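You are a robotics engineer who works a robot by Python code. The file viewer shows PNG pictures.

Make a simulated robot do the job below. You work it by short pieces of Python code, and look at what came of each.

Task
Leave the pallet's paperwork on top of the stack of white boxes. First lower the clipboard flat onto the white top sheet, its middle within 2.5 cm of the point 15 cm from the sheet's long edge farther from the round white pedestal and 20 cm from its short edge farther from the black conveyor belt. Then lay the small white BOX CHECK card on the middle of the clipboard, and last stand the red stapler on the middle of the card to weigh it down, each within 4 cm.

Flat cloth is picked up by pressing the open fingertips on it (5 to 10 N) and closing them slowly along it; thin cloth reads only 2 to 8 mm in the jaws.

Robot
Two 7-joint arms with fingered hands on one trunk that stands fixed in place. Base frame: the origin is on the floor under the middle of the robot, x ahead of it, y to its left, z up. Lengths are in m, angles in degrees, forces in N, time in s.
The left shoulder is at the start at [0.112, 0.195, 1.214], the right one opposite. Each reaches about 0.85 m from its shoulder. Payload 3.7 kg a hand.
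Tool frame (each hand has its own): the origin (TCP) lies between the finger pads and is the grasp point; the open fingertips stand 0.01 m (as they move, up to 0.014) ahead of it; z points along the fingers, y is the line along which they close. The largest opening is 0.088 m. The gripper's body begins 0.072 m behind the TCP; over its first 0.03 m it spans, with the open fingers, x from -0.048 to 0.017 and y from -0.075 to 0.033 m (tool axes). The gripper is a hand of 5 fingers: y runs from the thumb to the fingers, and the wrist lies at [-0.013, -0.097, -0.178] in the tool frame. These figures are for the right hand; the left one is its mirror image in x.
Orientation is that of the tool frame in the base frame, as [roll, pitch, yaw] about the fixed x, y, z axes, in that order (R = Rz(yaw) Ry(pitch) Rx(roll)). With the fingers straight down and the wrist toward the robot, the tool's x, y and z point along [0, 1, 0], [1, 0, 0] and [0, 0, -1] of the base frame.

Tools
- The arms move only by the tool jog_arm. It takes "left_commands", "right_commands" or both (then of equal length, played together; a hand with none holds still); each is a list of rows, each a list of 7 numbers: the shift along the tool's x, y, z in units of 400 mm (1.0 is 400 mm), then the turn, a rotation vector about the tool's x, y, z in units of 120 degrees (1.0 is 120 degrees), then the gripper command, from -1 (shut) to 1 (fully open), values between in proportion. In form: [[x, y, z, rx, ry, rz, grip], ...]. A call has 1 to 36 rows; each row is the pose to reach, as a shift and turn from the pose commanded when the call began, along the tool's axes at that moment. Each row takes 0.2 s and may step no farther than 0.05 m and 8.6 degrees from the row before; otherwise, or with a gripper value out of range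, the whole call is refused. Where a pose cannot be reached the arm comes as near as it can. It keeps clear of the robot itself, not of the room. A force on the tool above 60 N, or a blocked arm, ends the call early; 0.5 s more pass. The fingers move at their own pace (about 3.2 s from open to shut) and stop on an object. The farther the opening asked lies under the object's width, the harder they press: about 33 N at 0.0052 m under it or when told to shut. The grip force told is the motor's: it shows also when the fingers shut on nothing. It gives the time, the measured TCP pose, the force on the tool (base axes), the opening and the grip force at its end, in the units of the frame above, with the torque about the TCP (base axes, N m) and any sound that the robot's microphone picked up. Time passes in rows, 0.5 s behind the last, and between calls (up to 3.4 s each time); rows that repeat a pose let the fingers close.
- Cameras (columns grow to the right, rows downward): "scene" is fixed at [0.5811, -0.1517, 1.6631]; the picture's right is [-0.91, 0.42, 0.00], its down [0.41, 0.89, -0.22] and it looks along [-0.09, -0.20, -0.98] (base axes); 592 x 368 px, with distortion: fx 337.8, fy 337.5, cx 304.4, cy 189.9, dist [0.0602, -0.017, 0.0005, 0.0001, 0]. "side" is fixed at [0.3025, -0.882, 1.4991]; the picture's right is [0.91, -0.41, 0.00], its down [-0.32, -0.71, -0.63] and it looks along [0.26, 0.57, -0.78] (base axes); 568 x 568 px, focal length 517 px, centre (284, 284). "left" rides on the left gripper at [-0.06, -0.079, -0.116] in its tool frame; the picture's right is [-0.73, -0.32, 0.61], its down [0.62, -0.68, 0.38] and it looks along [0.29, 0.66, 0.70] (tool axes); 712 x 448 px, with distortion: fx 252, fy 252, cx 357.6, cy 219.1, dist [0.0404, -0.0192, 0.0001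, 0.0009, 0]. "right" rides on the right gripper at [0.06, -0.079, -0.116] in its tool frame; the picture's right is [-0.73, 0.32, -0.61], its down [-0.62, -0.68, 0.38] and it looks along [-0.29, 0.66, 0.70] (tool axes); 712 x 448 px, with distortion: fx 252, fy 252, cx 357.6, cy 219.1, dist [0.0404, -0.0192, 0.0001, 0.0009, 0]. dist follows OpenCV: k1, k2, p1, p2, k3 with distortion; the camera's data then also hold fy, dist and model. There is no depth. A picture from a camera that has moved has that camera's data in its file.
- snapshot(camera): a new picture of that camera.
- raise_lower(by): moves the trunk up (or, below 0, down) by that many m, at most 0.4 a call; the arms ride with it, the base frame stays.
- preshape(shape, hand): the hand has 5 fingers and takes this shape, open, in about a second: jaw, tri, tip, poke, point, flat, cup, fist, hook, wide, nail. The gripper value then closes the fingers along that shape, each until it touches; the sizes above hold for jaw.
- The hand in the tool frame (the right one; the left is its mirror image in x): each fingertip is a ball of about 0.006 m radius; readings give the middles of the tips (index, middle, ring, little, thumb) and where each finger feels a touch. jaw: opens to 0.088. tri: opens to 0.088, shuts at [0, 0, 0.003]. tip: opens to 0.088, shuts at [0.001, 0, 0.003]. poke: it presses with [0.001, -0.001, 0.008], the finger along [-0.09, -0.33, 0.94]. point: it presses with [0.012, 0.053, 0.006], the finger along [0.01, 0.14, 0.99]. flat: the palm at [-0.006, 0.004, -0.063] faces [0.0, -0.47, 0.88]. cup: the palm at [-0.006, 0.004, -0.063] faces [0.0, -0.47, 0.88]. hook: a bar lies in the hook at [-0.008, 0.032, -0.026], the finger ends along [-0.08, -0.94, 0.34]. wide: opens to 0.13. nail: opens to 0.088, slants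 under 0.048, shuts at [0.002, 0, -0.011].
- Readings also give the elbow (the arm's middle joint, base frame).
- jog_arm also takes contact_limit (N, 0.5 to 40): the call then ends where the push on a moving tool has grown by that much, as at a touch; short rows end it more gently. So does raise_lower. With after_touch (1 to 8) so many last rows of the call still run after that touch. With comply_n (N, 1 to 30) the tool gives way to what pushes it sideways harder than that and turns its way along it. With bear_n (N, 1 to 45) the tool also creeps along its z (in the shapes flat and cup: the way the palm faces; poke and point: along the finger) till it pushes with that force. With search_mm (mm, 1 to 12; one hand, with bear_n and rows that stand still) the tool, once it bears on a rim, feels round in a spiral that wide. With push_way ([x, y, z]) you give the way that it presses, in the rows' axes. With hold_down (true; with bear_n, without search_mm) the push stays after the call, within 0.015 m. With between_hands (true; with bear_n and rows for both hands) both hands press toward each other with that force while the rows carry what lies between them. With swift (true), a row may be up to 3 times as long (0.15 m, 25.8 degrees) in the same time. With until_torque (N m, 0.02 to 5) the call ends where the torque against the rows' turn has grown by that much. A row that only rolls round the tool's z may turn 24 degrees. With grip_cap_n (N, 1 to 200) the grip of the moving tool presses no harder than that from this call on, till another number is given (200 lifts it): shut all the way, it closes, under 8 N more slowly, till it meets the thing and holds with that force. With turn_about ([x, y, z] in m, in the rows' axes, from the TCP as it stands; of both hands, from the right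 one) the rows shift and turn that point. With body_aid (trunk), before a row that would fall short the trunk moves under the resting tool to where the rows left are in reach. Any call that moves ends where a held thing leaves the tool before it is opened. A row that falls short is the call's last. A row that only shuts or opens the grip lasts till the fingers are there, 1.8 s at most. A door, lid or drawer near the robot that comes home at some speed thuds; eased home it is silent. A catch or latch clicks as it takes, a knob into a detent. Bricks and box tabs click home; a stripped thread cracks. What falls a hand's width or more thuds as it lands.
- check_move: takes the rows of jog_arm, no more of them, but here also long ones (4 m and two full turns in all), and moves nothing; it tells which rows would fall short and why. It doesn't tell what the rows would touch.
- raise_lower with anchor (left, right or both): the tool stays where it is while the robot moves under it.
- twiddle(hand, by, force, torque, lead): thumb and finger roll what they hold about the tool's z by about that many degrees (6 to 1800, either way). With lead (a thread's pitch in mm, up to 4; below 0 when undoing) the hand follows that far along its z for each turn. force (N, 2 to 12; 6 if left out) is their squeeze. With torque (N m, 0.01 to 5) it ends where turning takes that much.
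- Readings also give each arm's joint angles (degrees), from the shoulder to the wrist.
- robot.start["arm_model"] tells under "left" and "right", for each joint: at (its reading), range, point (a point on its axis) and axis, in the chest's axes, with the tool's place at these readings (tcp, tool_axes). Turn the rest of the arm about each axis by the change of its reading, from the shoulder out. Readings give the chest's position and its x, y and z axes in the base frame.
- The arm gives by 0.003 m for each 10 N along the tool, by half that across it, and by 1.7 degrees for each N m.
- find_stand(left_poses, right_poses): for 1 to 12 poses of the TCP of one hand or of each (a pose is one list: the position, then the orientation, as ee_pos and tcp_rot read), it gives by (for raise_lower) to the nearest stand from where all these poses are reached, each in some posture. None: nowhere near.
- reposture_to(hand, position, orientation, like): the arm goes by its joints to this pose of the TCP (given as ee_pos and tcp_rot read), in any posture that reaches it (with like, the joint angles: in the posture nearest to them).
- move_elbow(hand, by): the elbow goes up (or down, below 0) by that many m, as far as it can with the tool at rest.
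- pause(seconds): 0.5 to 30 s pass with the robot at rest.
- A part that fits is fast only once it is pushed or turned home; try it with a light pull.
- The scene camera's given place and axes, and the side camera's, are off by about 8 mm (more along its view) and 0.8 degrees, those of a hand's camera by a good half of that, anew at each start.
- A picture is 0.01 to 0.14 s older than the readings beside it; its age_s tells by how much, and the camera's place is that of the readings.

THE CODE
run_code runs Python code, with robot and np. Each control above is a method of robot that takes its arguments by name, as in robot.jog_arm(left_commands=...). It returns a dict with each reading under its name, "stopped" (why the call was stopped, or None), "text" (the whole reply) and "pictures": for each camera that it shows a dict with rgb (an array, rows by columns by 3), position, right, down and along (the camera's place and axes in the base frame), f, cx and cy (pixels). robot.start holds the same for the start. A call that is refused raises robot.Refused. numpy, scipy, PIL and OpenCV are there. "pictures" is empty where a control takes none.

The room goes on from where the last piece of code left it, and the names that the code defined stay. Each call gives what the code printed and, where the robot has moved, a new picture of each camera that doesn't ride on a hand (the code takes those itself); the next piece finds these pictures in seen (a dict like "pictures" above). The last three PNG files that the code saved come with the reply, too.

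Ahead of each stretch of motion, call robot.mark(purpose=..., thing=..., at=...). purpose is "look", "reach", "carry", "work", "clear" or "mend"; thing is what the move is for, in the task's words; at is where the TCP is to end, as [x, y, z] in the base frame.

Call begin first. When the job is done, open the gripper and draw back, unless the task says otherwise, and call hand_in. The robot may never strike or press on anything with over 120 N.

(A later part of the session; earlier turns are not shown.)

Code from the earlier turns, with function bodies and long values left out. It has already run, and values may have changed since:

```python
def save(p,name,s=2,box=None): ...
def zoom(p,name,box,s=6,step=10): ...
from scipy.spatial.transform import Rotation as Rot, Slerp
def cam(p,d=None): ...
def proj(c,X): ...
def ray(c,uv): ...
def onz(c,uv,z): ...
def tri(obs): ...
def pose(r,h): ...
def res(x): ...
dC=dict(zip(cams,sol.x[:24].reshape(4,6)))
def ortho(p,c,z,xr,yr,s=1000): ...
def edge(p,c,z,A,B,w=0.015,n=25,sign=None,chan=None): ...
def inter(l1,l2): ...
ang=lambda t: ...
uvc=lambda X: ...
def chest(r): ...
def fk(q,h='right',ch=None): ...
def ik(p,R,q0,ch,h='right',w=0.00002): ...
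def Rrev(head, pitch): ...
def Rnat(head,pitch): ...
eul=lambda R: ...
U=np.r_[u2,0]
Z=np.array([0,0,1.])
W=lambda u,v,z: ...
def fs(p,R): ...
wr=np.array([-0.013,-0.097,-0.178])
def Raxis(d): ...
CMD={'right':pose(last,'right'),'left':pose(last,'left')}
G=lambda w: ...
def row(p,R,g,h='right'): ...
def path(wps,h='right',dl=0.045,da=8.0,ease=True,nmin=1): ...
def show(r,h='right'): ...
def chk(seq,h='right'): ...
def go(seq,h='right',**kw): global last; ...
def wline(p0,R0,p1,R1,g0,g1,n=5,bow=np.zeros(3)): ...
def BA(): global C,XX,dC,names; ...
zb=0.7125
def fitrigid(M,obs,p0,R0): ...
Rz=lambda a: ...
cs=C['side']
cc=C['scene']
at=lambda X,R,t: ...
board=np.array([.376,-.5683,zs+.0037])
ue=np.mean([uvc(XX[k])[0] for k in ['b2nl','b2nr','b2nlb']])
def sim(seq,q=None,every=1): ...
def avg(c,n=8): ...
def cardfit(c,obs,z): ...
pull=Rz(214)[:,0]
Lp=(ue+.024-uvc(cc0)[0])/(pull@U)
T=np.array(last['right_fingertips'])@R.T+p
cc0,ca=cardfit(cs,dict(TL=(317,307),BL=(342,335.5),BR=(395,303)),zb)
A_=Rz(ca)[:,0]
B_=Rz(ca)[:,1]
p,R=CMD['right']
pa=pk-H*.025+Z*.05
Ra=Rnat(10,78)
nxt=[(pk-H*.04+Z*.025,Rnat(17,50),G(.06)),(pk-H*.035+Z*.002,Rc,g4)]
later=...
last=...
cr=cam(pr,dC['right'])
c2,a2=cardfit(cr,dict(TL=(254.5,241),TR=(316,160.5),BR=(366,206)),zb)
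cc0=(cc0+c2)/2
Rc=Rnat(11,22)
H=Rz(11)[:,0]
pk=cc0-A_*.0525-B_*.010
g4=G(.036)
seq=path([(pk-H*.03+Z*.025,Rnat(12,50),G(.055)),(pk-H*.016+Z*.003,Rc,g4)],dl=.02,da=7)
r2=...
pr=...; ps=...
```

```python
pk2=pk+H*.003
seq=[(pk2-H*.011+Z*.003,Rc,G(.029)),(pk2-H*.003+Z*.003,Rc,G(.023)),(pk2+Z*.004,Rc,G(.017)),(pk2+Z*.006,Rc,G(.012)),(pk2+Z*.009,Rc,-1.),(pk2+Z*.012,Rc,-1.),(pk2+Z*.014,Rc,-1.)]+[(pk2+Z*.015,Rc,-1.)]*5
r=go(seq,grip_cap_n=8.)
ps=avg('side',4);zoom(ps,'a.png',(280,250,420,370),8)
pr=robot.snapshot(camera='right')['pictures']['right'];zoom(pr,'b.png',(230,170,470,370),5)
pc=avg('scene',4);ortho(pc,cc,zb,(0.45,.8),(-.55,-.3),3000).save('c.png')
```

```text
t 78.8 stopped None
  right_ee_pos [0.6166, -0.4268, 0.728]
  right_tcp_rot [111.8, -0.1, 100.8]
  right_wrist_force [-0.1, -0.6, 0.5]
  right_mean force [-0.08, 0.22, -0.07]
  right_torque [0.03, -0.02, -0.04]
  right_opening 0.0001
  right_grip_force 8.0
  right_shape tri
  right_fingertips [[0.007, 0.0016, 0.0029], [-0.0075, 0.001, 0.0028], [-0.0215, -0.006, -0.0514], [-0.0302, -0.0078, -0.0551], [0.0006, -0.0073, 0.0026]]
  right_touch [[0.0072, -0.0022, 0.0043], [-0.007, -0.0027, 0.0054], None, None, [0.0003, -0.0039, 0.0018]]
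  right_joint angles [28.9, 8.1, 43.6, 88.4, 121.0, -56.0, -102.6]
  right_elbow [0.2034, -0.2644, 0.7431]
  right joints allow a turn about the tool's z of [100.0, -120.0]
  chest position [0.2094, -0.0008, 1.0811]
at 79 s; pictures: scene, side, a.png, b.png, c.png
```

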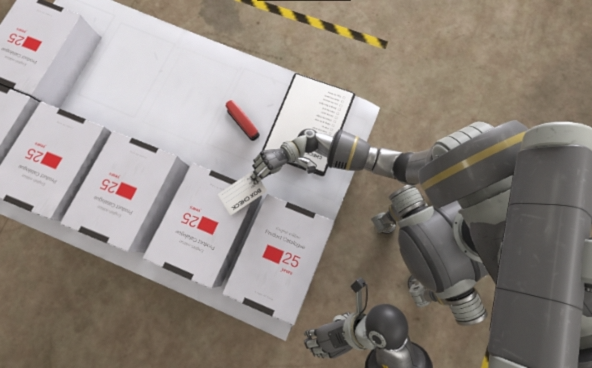

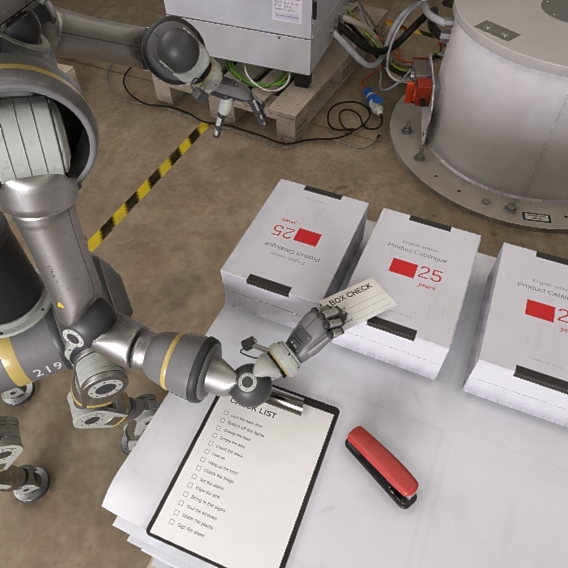

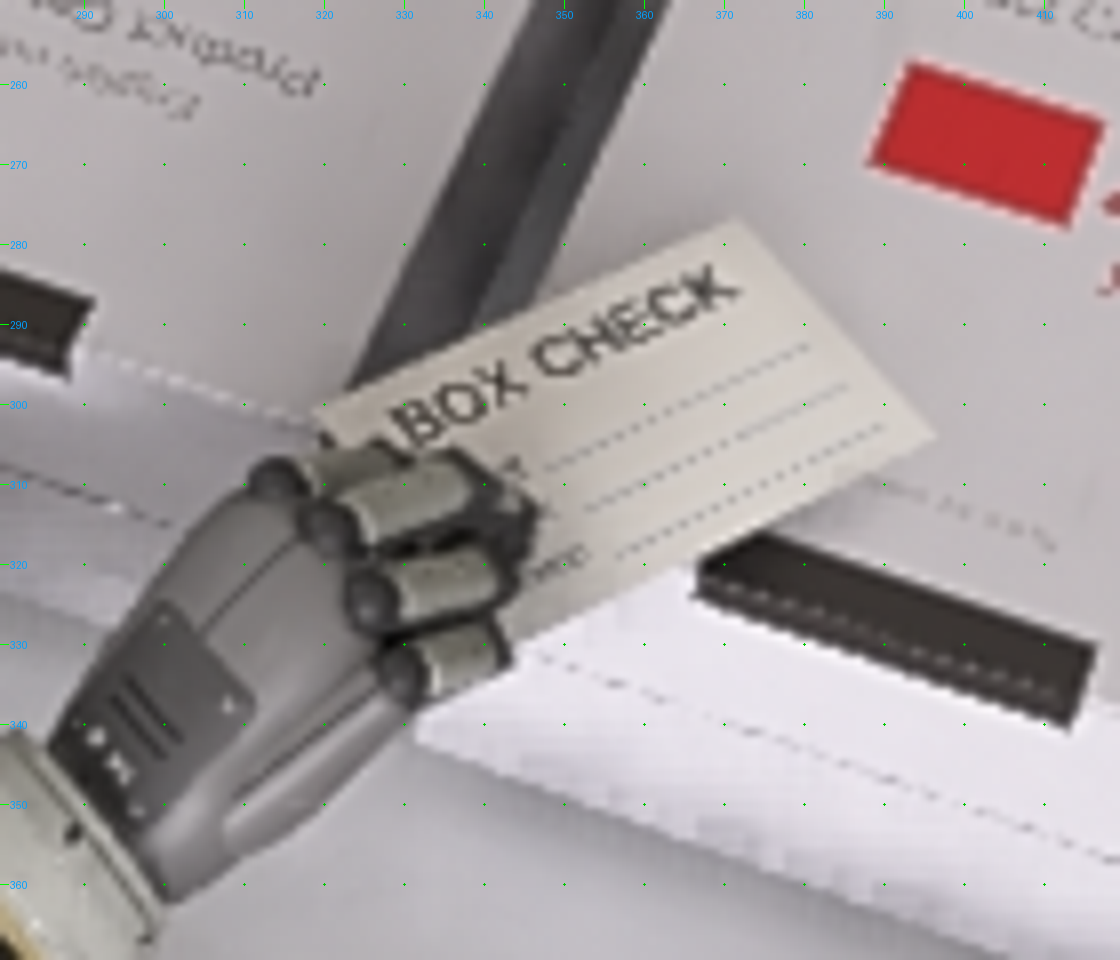

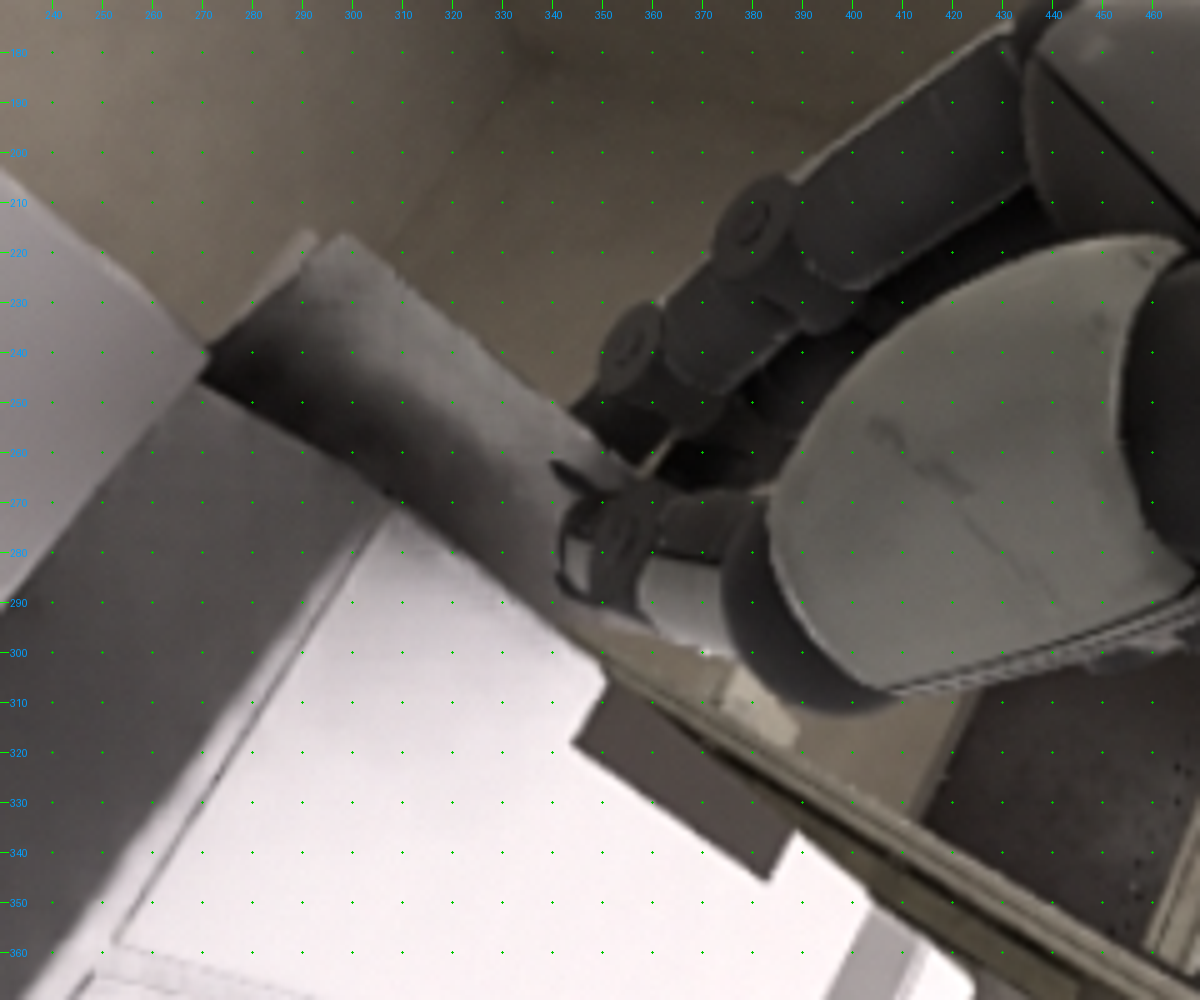

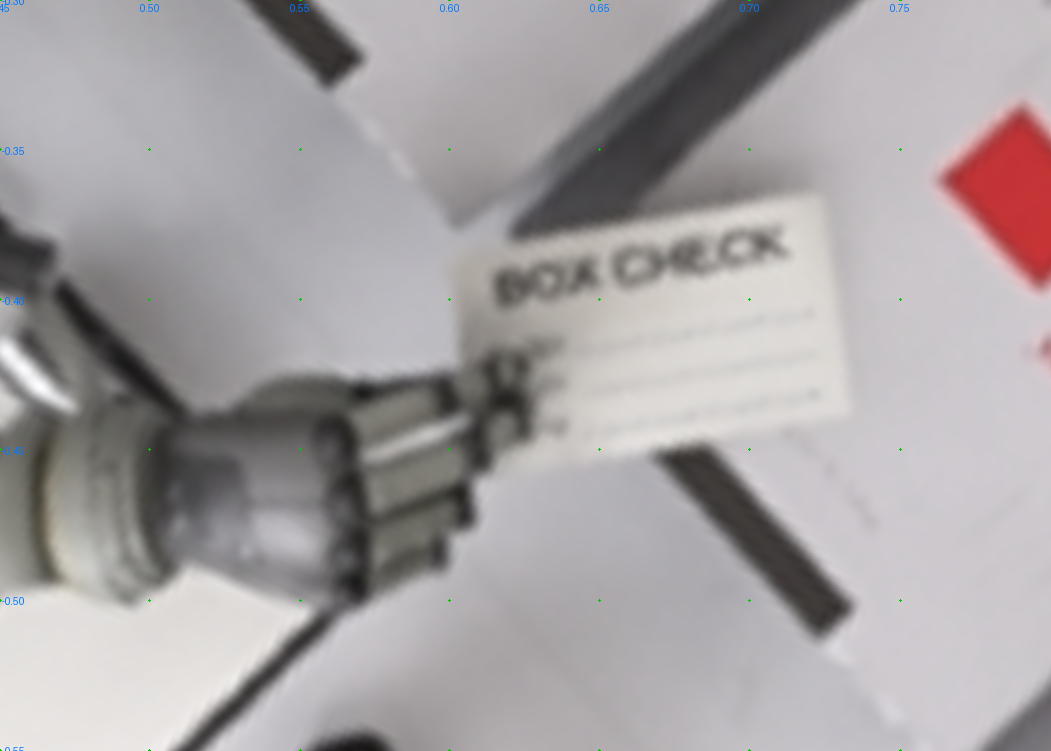

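```python
robot.mark(purpose='carry',thing='BOX CHECK card',at=[.325,-.575,.625])
p,R=CMD['right']
r=go(path([(p+Z*.055,Rnat(11,24),-1.)],dl=.015))
ps=avg('side',4);zoom(ps,'a.png',(280,230,420,370),8)
pr=robot.snapshot(camera='right')['pictures']['right'];zoom(pr,'b.png',(200,170,470,400),5)
pc=avg('scene',4);zoom(pc,'c.png',(190,130,310,240),8)
```

```text
t 80.3 stopped None
  right_ee_pos [0.6161, -0.4278, 0.7826]
  right_tcp_rot [114.1, -0.1, 100.8]
  right_wrist_force [-0.3, 0.4, 0.6]
  right_torque [0.0, 0.01, -0.02]
  right_opening 0.0001
  right_grip_force 8.0
  right_shape tri
  right_fingertips [[0.007, 0.0016, 0.0029], [-0.0075, 0.001, 0.0028], [-0.0209, -0.0039, -0.0554], [-0.0309, -0.0051, -0.0594], [0.0006, -0.0073, 0.0026]]
  right_touch [[0.0081, -0.002, 0.0031], [-0.0069, -0.0021, 0.0025], None, None, [-0.0008, -0.0027, 0.0025]]
  right_joint angles [24.8, 11.8, 41.5, 99.9, 116.9, -47.7, -90.6]
  right_elbow [0.1805, -0.2816, 0.7507]
  right joints allow a turn about the tool's z of [40.0, -290.0]
  chest position [0.2093, -0.0008, 1.0815]
at 80 s; pictures: scene, side, a.png, b.png, c.png
```

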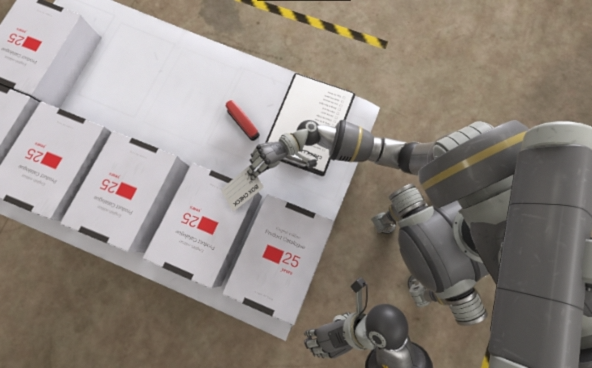

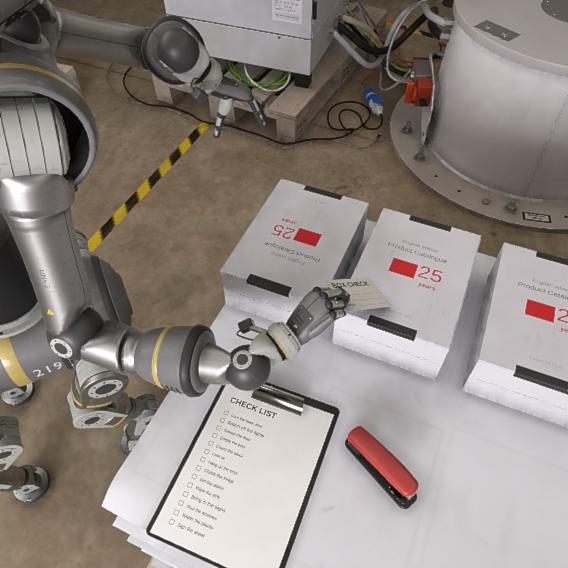

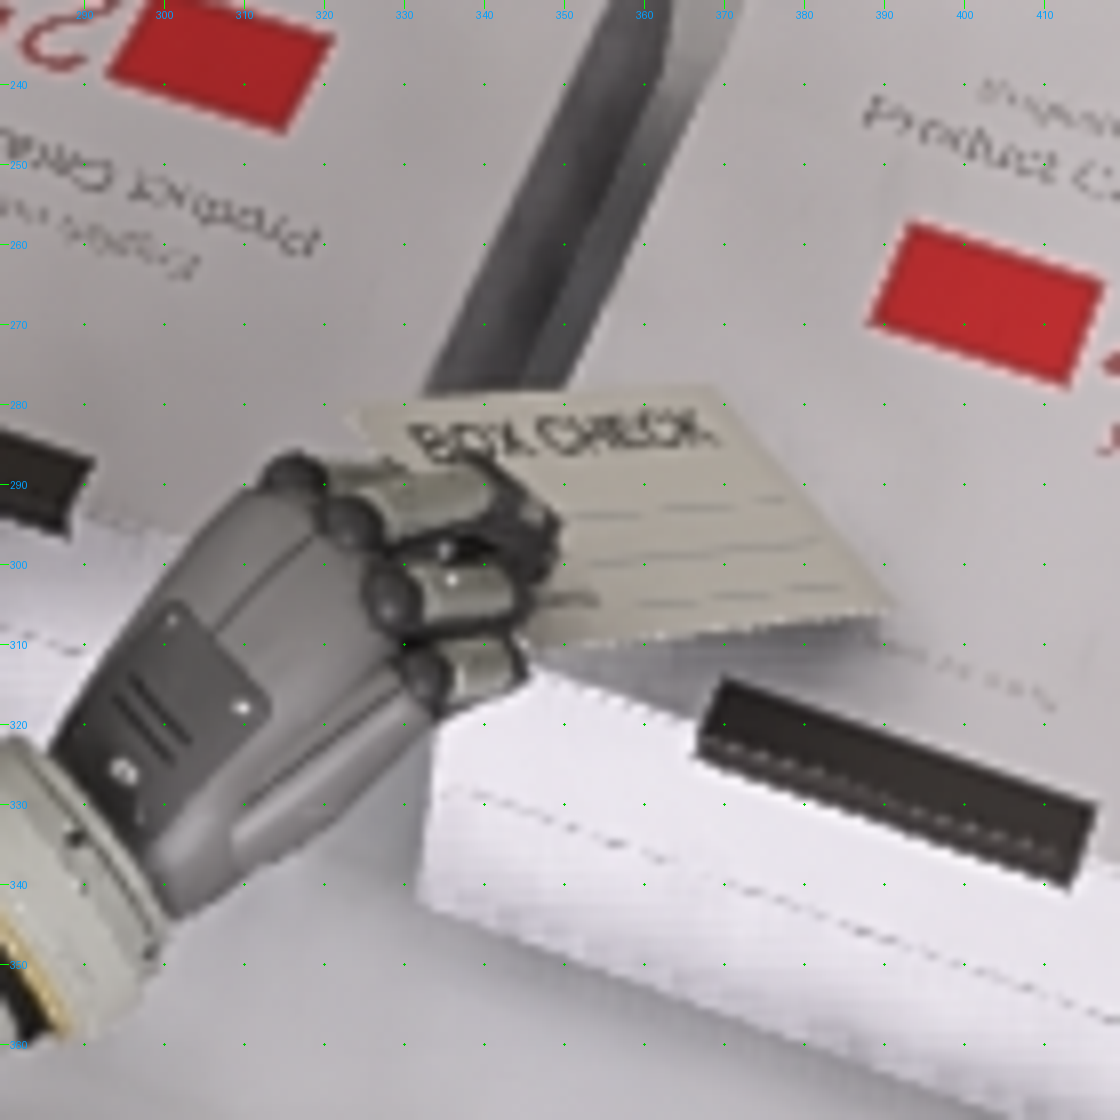

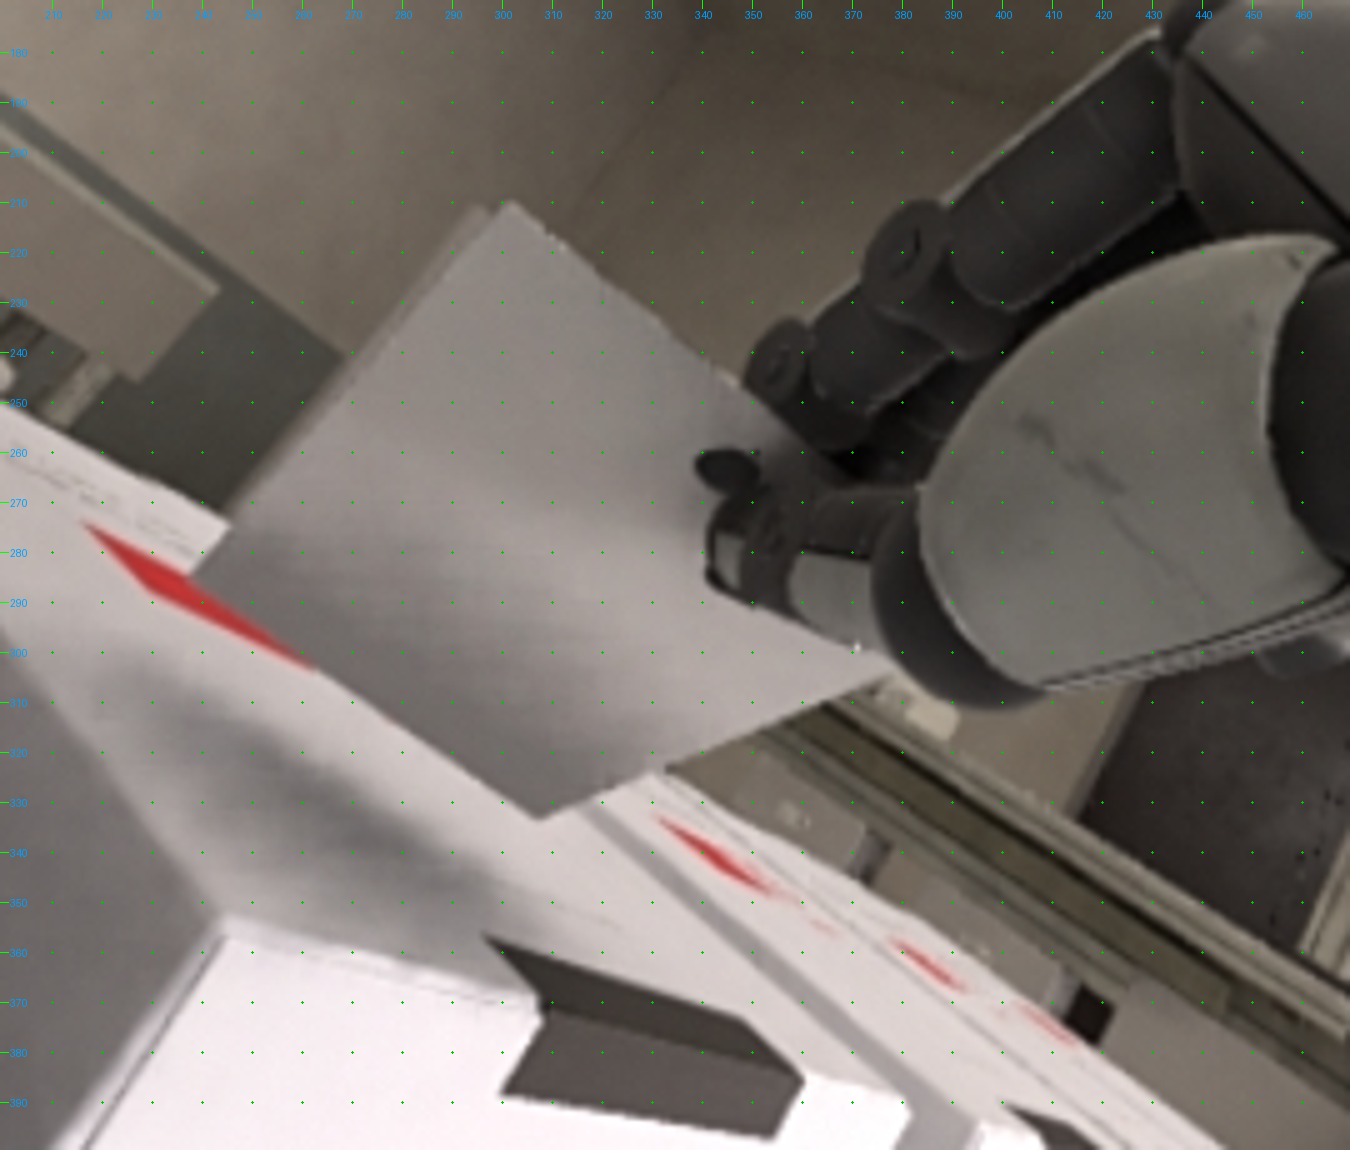

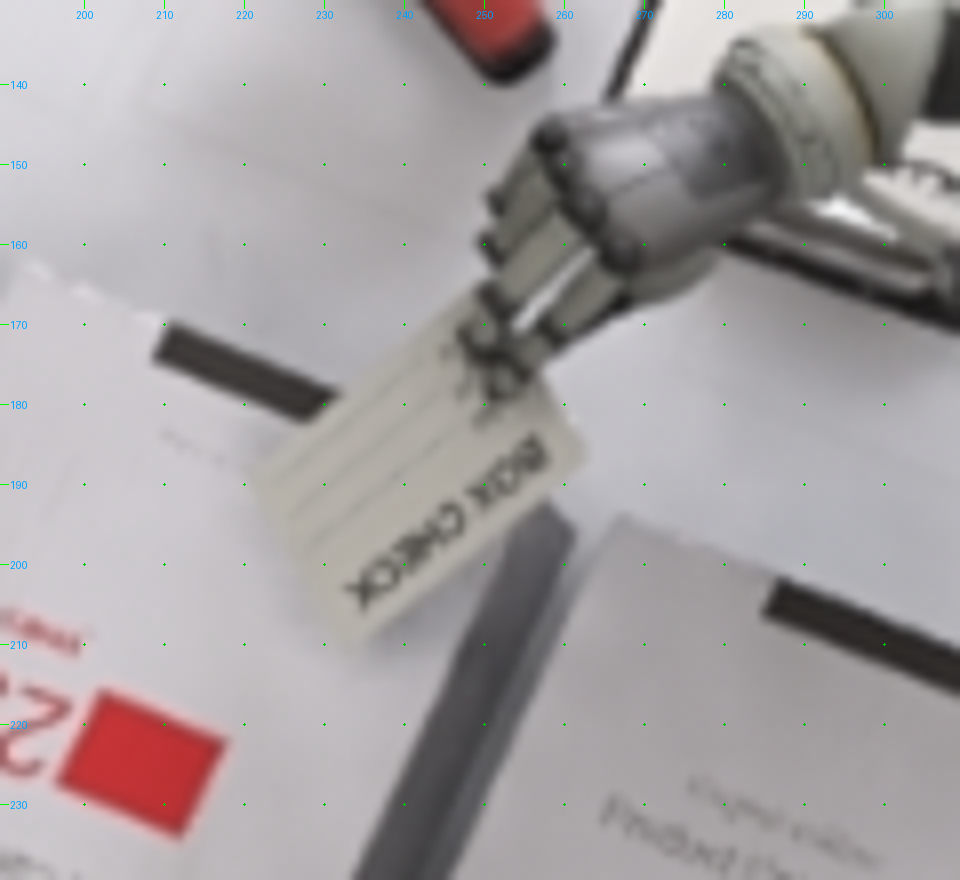

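```python
CM={'TL':(-.0635,.038,0),'TR':(.0635,.038,0),'BL':(-.0635,-.038,0),'BR':(.0635,-.038,0)}
cr=cam(pr,dC['right'])
pcd,Rcd=fitrigid(CM,[(cs,'TL',(323,280)),(cs,'TR',(368.5,277.5)),(cs,'BR',(391.5,306)),(cc,'TL',(263,187)),(cc,'TR',(232.5,211.5)),(cc,'BR',(220,189)),(cr,'TL',(301.5,209.5)),(cr,'TR',(235.5,286.5)),(cr,'BR',(307,333.5))],np.array([.66,-.41,.75]),Rz(10))
print(pcd,eul(Rcd));p,R=pose(last,'right')
for k in CM: print(k,pcd+Rcd@CM[k],R.T@(pcd+Rcd@CM[k]-p))
```

```text
res [-0.4  0.1  0.5  0.6  1.8  0.2  0.3 -1.2 -0.1 -1.2 -0.1 -0.9 -0.2 -0.4 -0.4 -0.4 -0.7  0.1]
[ 0.6595 -0.4145  0.7563] [0.8545433498620523, 29.737808623835132, 6.007848436556974]
TL [ 0.601  -0.3824  0.7883] [ 0.0474  0.0025 -0.0081]
TR [ 0.7107 -0.3709  0.7253] [ 0.0381 -0.0101  0.118 ]
BL [ 0.6084 -0.4581  0.7873] [-0.0283 -0.0011 -0.014 ]
BR [ 0.7181 -0.4465  0.7243] [-0.0376 -0.0137  0.112 ]
at 80 s; pictures: none, as the robot has not moved
```

```python
p,R=pose(last,'right');relc=R.T@(pcd-p);relRc=R.T@Rcd;Efar=relc+relRc@np.array([.0635,0,0]);print(Efar)
def plan(hd):
    R1=Rnat(hd,34);dc=(R1@relRc)[:,0].copy();dc[2]=0;dc/=np.linalg.norm(dc)
    E=board+dc*(.0635+.005)
    p1=E-R1@Efar
    carry=path([(p+np.array([-.03,-.02,.012]),Rnat(9,25),-1.),(np.array([.47,-.50,.785]),Rnat((hd+11)/2,30),-1.),(p1+Z*.06+np.array([.025,.01,0]),Rnat(hd+2,34),-1.),(p1+Z*.012,R1,-1.)],dl=.028,da=5)
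    return carry,E,dc,p1
for hd in [-41,-30,-20,-10]:
    carry,E,dc,p1=plan(hd);print(hd,p1,ang(dc))
    rest=[(p1-dc*.022-Z*.038,Rnat(hd,42),-1.),(p1-dc*.035-Z*.05,Rnat(hd,62),-1.),(p1-dc*.035+Z*.03,Rnat(hd,70),-1.),(np.array([.578,-.665,.7]),Rnat(13,90)@Rot.from_euler('y',-8,degrees=True).as_matrix(),-1.)]
    chk(carry+rest);sim(carry+rest,every=3)
```

```text
[ 0.0002 -0.0119  0.115 ]
-41 [ 0.3561 -0.56    0.6779] -46.46590339537758
every row is in reach
right fingertips at the last pose, as now bent (base frame): [[0.578, -0.658, 0.696], [0.58, -0.671, 0.698], [0.577, -0.678, 0.757], [0.578, -0.688, 0.762], [0.571, -0.666, 0.698]]
   [ 0.6066 -0.4349  0.7878] [ 23.  12.  43. 101. 117. -47. -89.] 0.0 [ 0.1731 -0.2869  0.7523] [ 0.4102 -0.4835  0.7728]
   [ 0.5402 -0.4696  0.7928] [ 15.   8.  50. 110. 116. -42. -86.] 0.0 [ 0.12   -0.2639  0.7598] [ 0.3377 -0.4809  0.787 ]
   [ 0.4738 -0.4981  0.7856] [  8.   0.  56. 117. 113. -34. -85.] 0.0 [ 0.0811 -0.2213  0.7692] [ 0.2745 -0.4609  0.7899]
   [ 0.4183 -0.5295  0.7665] [  7.  -7.  61. 118. 112. -28. -86.] 0.0 [ 0.0707 -0.184   0.7735] [ 0.2339 -0.4459  0.7791]
   [ 0.372  -0.5539  0.7254] [ 11. -13.  67. 113. 114. -26. -94.] 0.0 [ 0.0913 -0.1504  0.7668] [ 0.2088 -0.4349  0.7445]
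   [ 0.341  -0.544   0.6399] [  12.  -15.   69.  103.  114.  -31. -100.] 0.0 [ 0.0981 -0.1386  0.7659] [ 0.1841 -0.4243  0.6869]
   [ 0.578 -0.665  0.7  ] [ 51.  40.  46.  64.  46. -81. -68.] 0.0 [ 0.3041 -0.4247  0.8392] [ 0.4808 -0.6747  0.8778]
-30 [ 0.3549 -0.5639  0.6779] -35.465903395377566
every row is in reach
right fingertips at the last pose, as now bent (base frame): [[0.578, -0.658, 0.696], [0.58, -0.671, 0.698], [0.577, -0.678, 0.757], [0.578, -0.688, 0.762], [0.571, -0.666, 0.698]]
   [ 0.6067 -0.4348  0.7879] [ 23.  12.  43. 101. 117. -47. -89.] 0.0 [ 0.1732 -0.2869  0.7523] [ 0.4103 -0.4834  0.7729]
   [ 0.5384 -0.4701  0.7927] [ 14.   9.  51. 109. 117. -44. -86.] 0.0 [ 0.1194 -0.2693  0.7612] [ 0.3363 -0.4873  0.7873]
   [ 0.4672 -0.5015  0.7845] [  8.   2.  58. 114. 117. -40. -85.] 0.0 [ 0.0779 -0.2343  0.7721] [ 0.2658 -0.4786  0.7899]
   [ 0.4048 -0.5399  0.7584] [  6.  -3.  64. 112. 117. -37. -88.] 0.0 [ 0.066  -0.2045  0.776 ] [ 0.2129 -0.4759  0.773 ]
   [ 0.3593 -0.5625  0.7021] [ 10.  -7.  70. 102. 121. -41. -99.] 0.0 [ 0.0845 -0.1834  0.7668] [ 0.1779 -0.474   0.7212]
   [ 0.3264 -0.5436  0.6279] [  4.  -6.  66. 106.  81. -40. -62.] 0.0 [ 0.0544 -0.1886  0.7825] [ 0.1737 -0.47    0.7394]
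   [ 0.578 -0.665  0.7  ] [ 43.  46.  37.  64.  59. -73. -62.] 0.0 [ 0.2729 -0.4477  0.8552] [ 0.4808 -0.6747  0.8778]
-20 [ 0.3544 -0.5676  0.6779] -25.465903395377577
every row is in reach
right fingertips at the last pose, as now bent (base frame): [[0.578, -0.658, 0.696], [0.58, -0.671, 0.698], [0.577, -0.678, 0.757], [0.578, -0.688, 0.762], [0.571, -0.666, 0.698]]
   [ 0.6066 -0.4349  0.7879] [ 23.  12.  43. 101. 117. -47. -89.] 0.0 [ 0.1731 -0.2869  0.7523] [ 0.4103 -0.4834  0.7729]
   [ 0.5379 -0.4702  0.7926] [ 15.  10.  51. 108. 118. -46. -86.] 0.0 [ 0.1203 -0.2757  0.7625] [ 0.3366 -0.4945  0.7873]
   [ 0.4665 -0.5019  0.7844] [  8.   5.  59. 111. 119. -45. -86.] 0.0 [ 0.0782 -0.2507  0.7746] [ 0.2638 -0.4968  0.7899]
   [ 0.4048 -0.5426  0.7587] [  5.   2.  66. 107. 122. -46. -89.] 0.0 [ 0.0627 -0.2338  0.7801] [ 0.2056 -0.5074  0.7732]
   [ 0.359  -0.5663  0.7022] [  8.  -1.  70.  96. 125. -51. -99.] 0.0 [ 0.073  -0.2206  0.7732] [ 0.1649 -0.5107  0.7213]
   [ 0.3228 -0.5526  0.6279] [ -4.   3.  60. 100.  98. -40. -73.] 0.0 [ 0.0196 -0.2408  0.8101] [ 0.1597 -0.5066  0.7394]
   [ 0.578 -0.665  0.7  ] [ 37.  53.  29.  64.  70. -66. -58.] 0.0 [ 0.2509 -0.4688  0.8785] [ 0.4808 -0.6747  0.8778]
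-10 [ 0.3546 -0.5714  0.6779] -15.465903395377577
every row is in reach
right fingertips at the last pose, as now bent (base frame): [[0.578, -0.658, 0.696], [0.58, -0.671, 0.698], [0.577, -0.678, 0.757], [0.578, -0.688, 0.762], [0.571, -0.666, 0.698]]
   [ 0.6066 -0.4349  0.7879] [ 23.  12.  43. 101. 117. -47. -89.] 0.0 [ 0.1731 -0.2869  0.7523] [ 0.4102 -0.4835  0.7729]
   [ 0.5374 -0.4702  0.7926] [ 15.  11.  51. 107. 119. -48. -86.] 0.0 [ 0.1214 -0.2822  0.764 ] [ 0.3371 -0.5018  0.7874]
   [ 0.4658 -0.5024  0.7843] [  8.   8.  59. 108. 122. -50. -86.] 0.0 [ 0.0796 -0.2678  0.7776] [ 0.2634 -0.5154  0.7899]
   [ 0.405  -0.5454  0.7588] [  5.   7.  66. 101. 125. -55. -90.] 0.0 [ 0.063  -0.2646  0.7857] [ 0.2028 -0.5395  0.7732]
   [ 0.3592 -0.5701  0.7022] [  6.   6.  69.  89. 128. -61. -99.] 0.0 [ 0.0686 -0.2599  0.7815] [ 0.1584 -0.549   0.7213]
   [ 0.3209 -0.5621  0.6279] [ -5.  10.  61.  93. 107. -49. -82.] 0.0 [ 0.0204 -0.2775  0.8186] [ 0.1523 -0.5451  0.7394]
   [ 0.578 -0.665  0.7  ] [ 33.  56.  24.  64.  76. -62. -57.] 0.0 [ 0.2426 -0.4791  0.8932] [ 0.4808 -0.6748  0.8778]
at 80 s; pictures: scene, side
```

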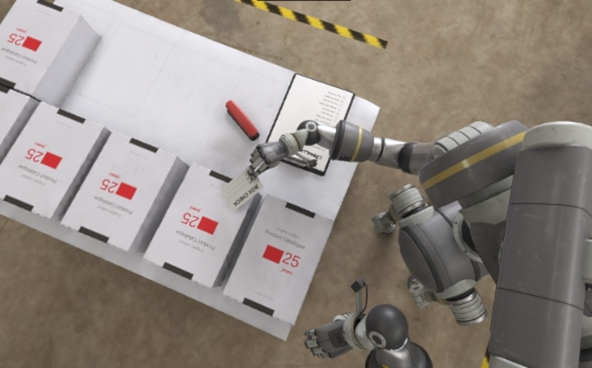

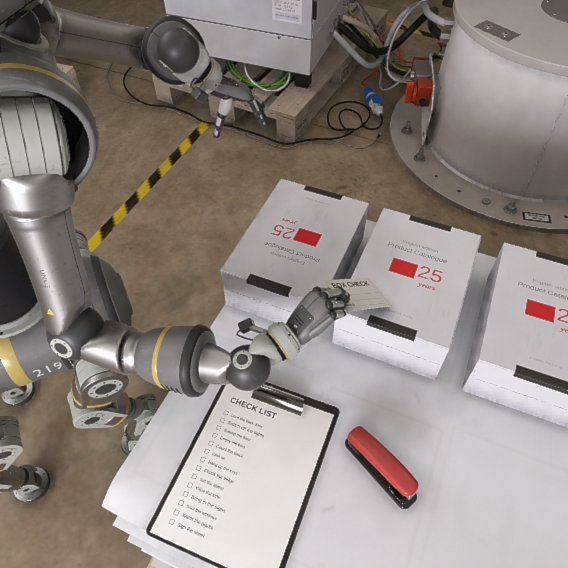

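```python
hd=-31;carry,E,dc,p1=plan(hd)
robot.mark(purpose='carry',thing='BOX CHECK card',at=(p1-dc*.022-Z*.038).tolist())
r=go(carry)
ps=avg('side',4);zoom(ps,'a.png',(130,350,350,568),5)
pr=robot.snapshot(camera='right')['pictures']['right'];zoom(pr,'b.png',(200,170,470,400),5)
pc=avg('scene',4);zoom(pc,'c.png',(250,60,390,190),7)
```

```text
t 83.6 stopped None
  right_ee_pos [0.3558, -0.5624, 0.6917]
  right_tcp_rot [123.9, -0.2, 58.9]
  right_wrist_force [1.1, -0.6, 0.3]
  right_torque [0.02, -0.01, -0.02]
  right_opening 0.0001
  right_grip_force 8.3
  right_shape tri
  right_fingertips [[0.007, 0.0016, 0.0029], [-0.0075, 0.001, 0.0028], [-0.0209, -0.0039, -0.0554], [-0.0312, -0.0047, -0.0603], [0.0006, -0.0073, 0.0026]]
  right_touch [[0.0078, -0.0023, 0.0024], [-0.0075, -0.0026, 0.003], None, None, [-0.0002, -0.0029, 0.0028]]
  right_joint angles [-0.2, -2.2, 58.2, 100.7, 145.5, -31.1, -117.0]
  right_elbow [0.0391, -0.2058, 0.7928]
  right joints allow a turn about the tool's z of [100.0, -320.0]
  chest position [0.2096, -0.0008, 1.081]
at 84 s; pictures: scene, side, a.png, b.png, c.png
```

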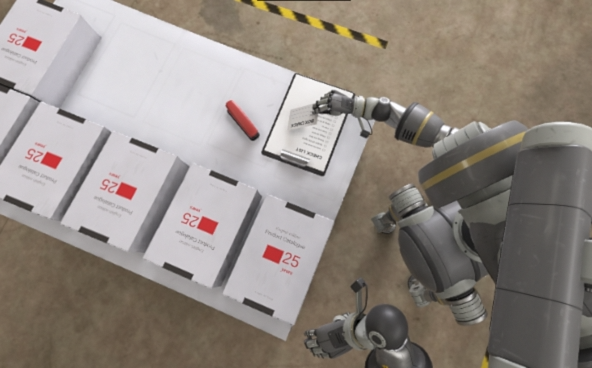

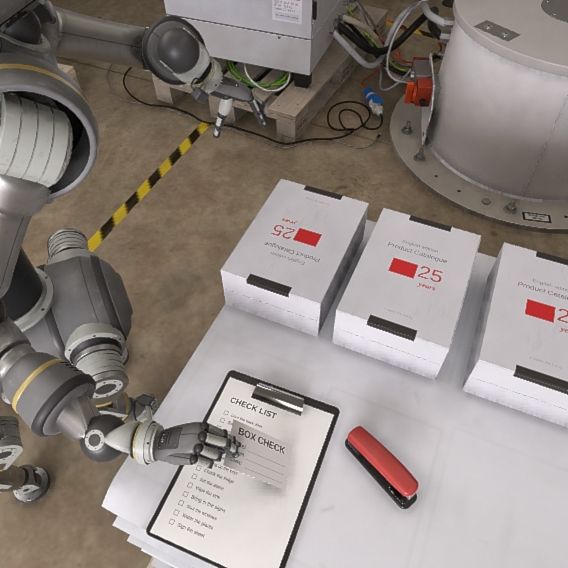

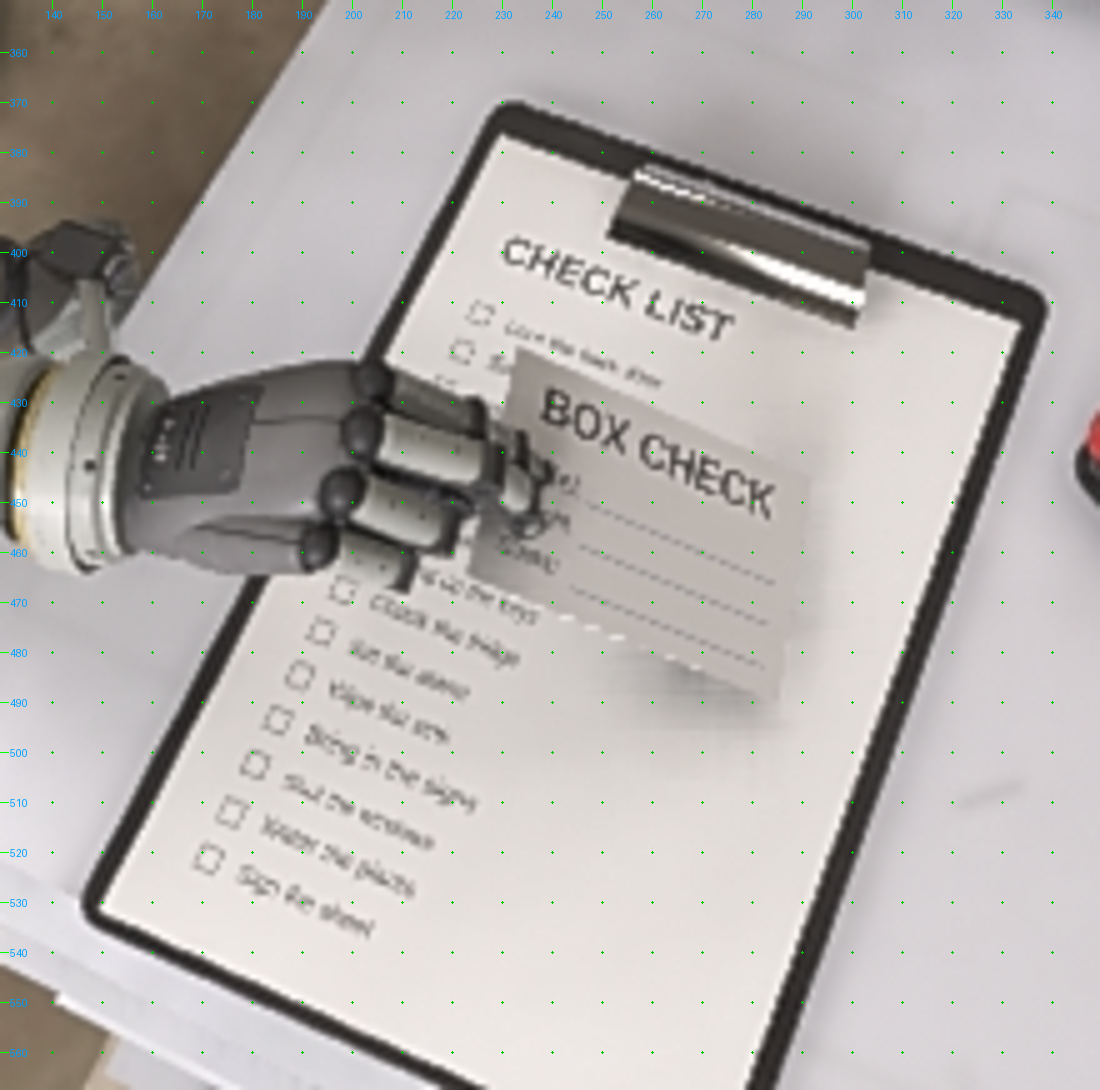

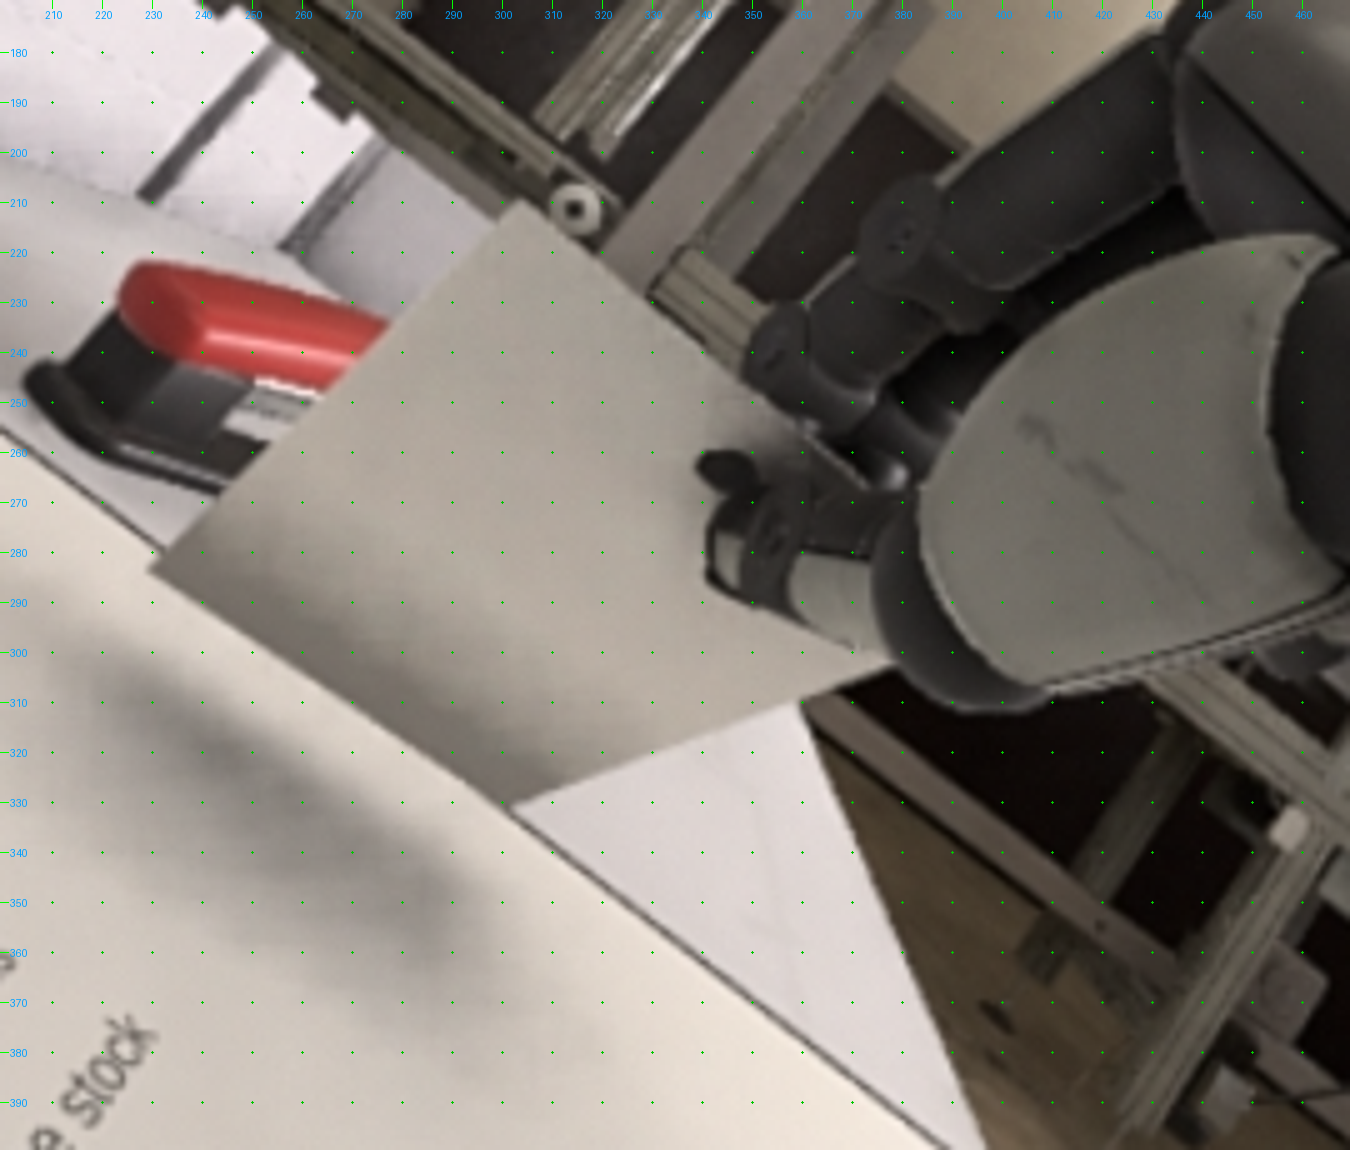

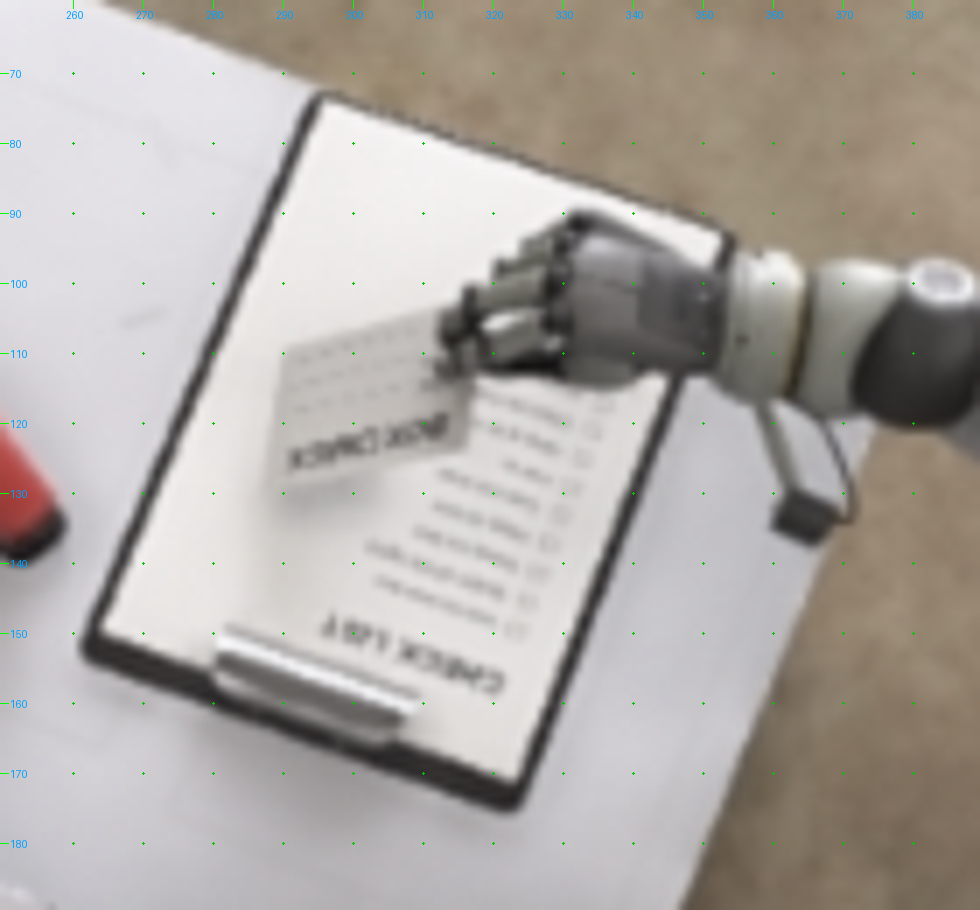

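```python
cr=cam(pr,dC['right'])
pcd,Rcd=fitrigid(CM,[(cs,'TL',(233,418.7)),(cs,'BL',(222.5,465)),(cs,'TR',(291.5,445)),(cs,'BR',(285,490)),(cc,'TL',(316.3,123.3)),(cc,'TR',(288,128.7)),(cc,'BR',(290,109.3)),(cr,'TL',(303,209)),(cr,'TR',(229,283.5)),(cr,'BR',(301,331))],np.array([.39,-.58,.65]),Rz(-36))
p,R=pose(last,'right');En=pcd+Rcd@np.array([.0635,0,0]);print(pcd,eul(Rcd),En,E)
pin=np.array([0,-.003,.003]);q0_=p+R@pin;lat=np.cross(Z,dc);latoff=(q0_-En)@lat;Lc=np.hypot((q0_-En)@dc,(q0_-En)[2]);a0=np.degrees(np.arcsin((q0_-En)[2]/Lc));print(latoff,Lc,a0)
Q=lambda s,z:E+dc*s+lat*latoff+Z*z
arc=lambda a:Q(-Lc*np.cos(np.radians(a)),Lc*np.sin(np.radians(a)))
seq=path([(*at(arc(a0),Rnat(hd,34),pin),-1.),(*at(arc(30),Rnat(hd,37),pin),-1.),(*at(arc(23),Rnat(hd,40),pin),-1.)],dl=.007,da=4)
th=lambda w:np.array([0,-(w/2+.006),.003])
for s_,z_,pit,w_ in [(-.1065,.0375,41,.005),(-.1085,.034,43,.010),(-.111,.030,46,.015),(-.114,.025,50,.020),(-.118,.020,54,.025),(-.123,.016,58,.030),(-.129,.0135,61,.033),(-.136,.0125,62,.036),(-.142,.0125,62,.036)]:
    seq.append((*at(Q(s_,z_),Rnat(hd,pit),th(w_)),G(w_)))
for s in seq: print(s[0],round(s[2],2),'wrist',(s[0]+s[1]@wr)[2].round(3),'cam',(s[0]+s[1]@np.array([.06,-.079,-.116]))[2].round(3))
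r2=chk(seq)
if 'every row' in r2['text']:
    r=go(seq)
    ps=avg('side',4);zoom(ps,'a.png',(130,350,350,568),5)
    pr=robot.snapshot(camera='right')['pictures']['right'];save(pr,'b.png',2)
    pc=avg('scene',4);zoom(pc,'c.png',(250,60,390,190),7)
```

```text
res [-0.3 -0.1 -0.3 -0.1  0.1  1.  -0.1  0.7  0.3 -0.1 -1.1  0.9  0.2 -0.6  0.1 -0.1 -0.4 -0.2 -0.2 -0.3]
[ 0.3936 -0.5756  0.6571] [0.685663838872518, 39.801285655859644, -32.76128852772612] [ 0.4346 -0.602   0.6164] [ 0.4311 -0.609   0.6038]
-0.014885116778583667 0.11171659760593101 39.541458702693916
[ 0.3546 -0.5656  0.6875] -1.0 wrist 0.707 cam 0.687
[ 0.3532 -0.5688  0.6821] -1.0 wrist 0.701 cam 0.681
[ 0.351  -0.5689  0.6762] -1.0 wrist 0.697 cam 0.677
[ 0.348  -0.5667  0.671 ] -1.0 wrist 0.696 cam 0.674
[ 0.345 -0.564  0.666] -1.0 wrist 0.694 cam 0.672
[ 0.3424 -0.5621  0.6604] -1.0 wrist 0.693 cam 0.669
[ 0.3402 -0.5604  0.6546] -1.0 wrist 0.692 cam 0.667
[ 0.3392 -0.5597  0.6517] -1.0 wrist 0.692 cam 0.666
[ 0.3394 -0.5594  0.6497] -0.89 wrist 0.693 cam 0.666
[ 0.3395 -0.5592  0.6479] -0.77 wrist 0.698 cam 0.669
[ 0.3395 -0.5589  0.6453] -0.66 wrist 0.706 cam 0.674
[ 0.3394 -0.5585  0.6414] -0.55 wrist 0.715 cam 0.679
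[ 0.3387 -0.5577  0.6371] -0.43 wrist 0.724 cam 0.685
[ 0.3372 -0.5562  0.6335] -0.32 wrist 0.733 cam 0.69
[ 0.3341 -0.5537  0.6308] -0.25 wrist 0.739 cam 0.694
[ 0.3298 -0.5503  0.6302] -0.18 wrist 0.742 cam 0.696
[ 0.325  -0.5468  0.6302] -0.18 wrist 0.742 cam 0.696
every row is in reach
right fingertips at the last pose, as now bent (base frame): [[0.331, -0.542, 0.628], [0.323, -0.553, 0.628], [0.289, -0.549, 0.677], [0.281, -0.556, 0.681], [0.32, -0.543, 0.625]]
t 87.5 stopped None
  right_ee_pos [0.3256, -0.5455, 0.6299]
  right_tcp_rot [151.9, -0.1, 59.1]
  right_wrist_force [0.9, -0.1, 0.3]
  right_torque [0.0, 0.0, 0.0]
  right_opening 0.0364
  right_grip_force 0.0
  right_shape tri
  right_fingertips [[0.0081, 0.0249, 0.0027], [-0.0062, 0.0237, 0.0026], [-0.0216, -0.0065, -0.0471], [-0.0308, -0.0062, -0.0532], [0.0001, -0.0243, 0.0017]]
  right_joint angles [-22.9, 14.9, 39.4, 106.4, 138.6, -3.5, -94.4]
  right_elbow [-0.0366, -0.3004, 0.8908]
  right joints allow a turn about the tool's z of [70.0, -340.0]
  chest position [0.2096, -0.0009, 1.081]
at 87 s; pictures: scene, side, a.png, b.png, c.png
```

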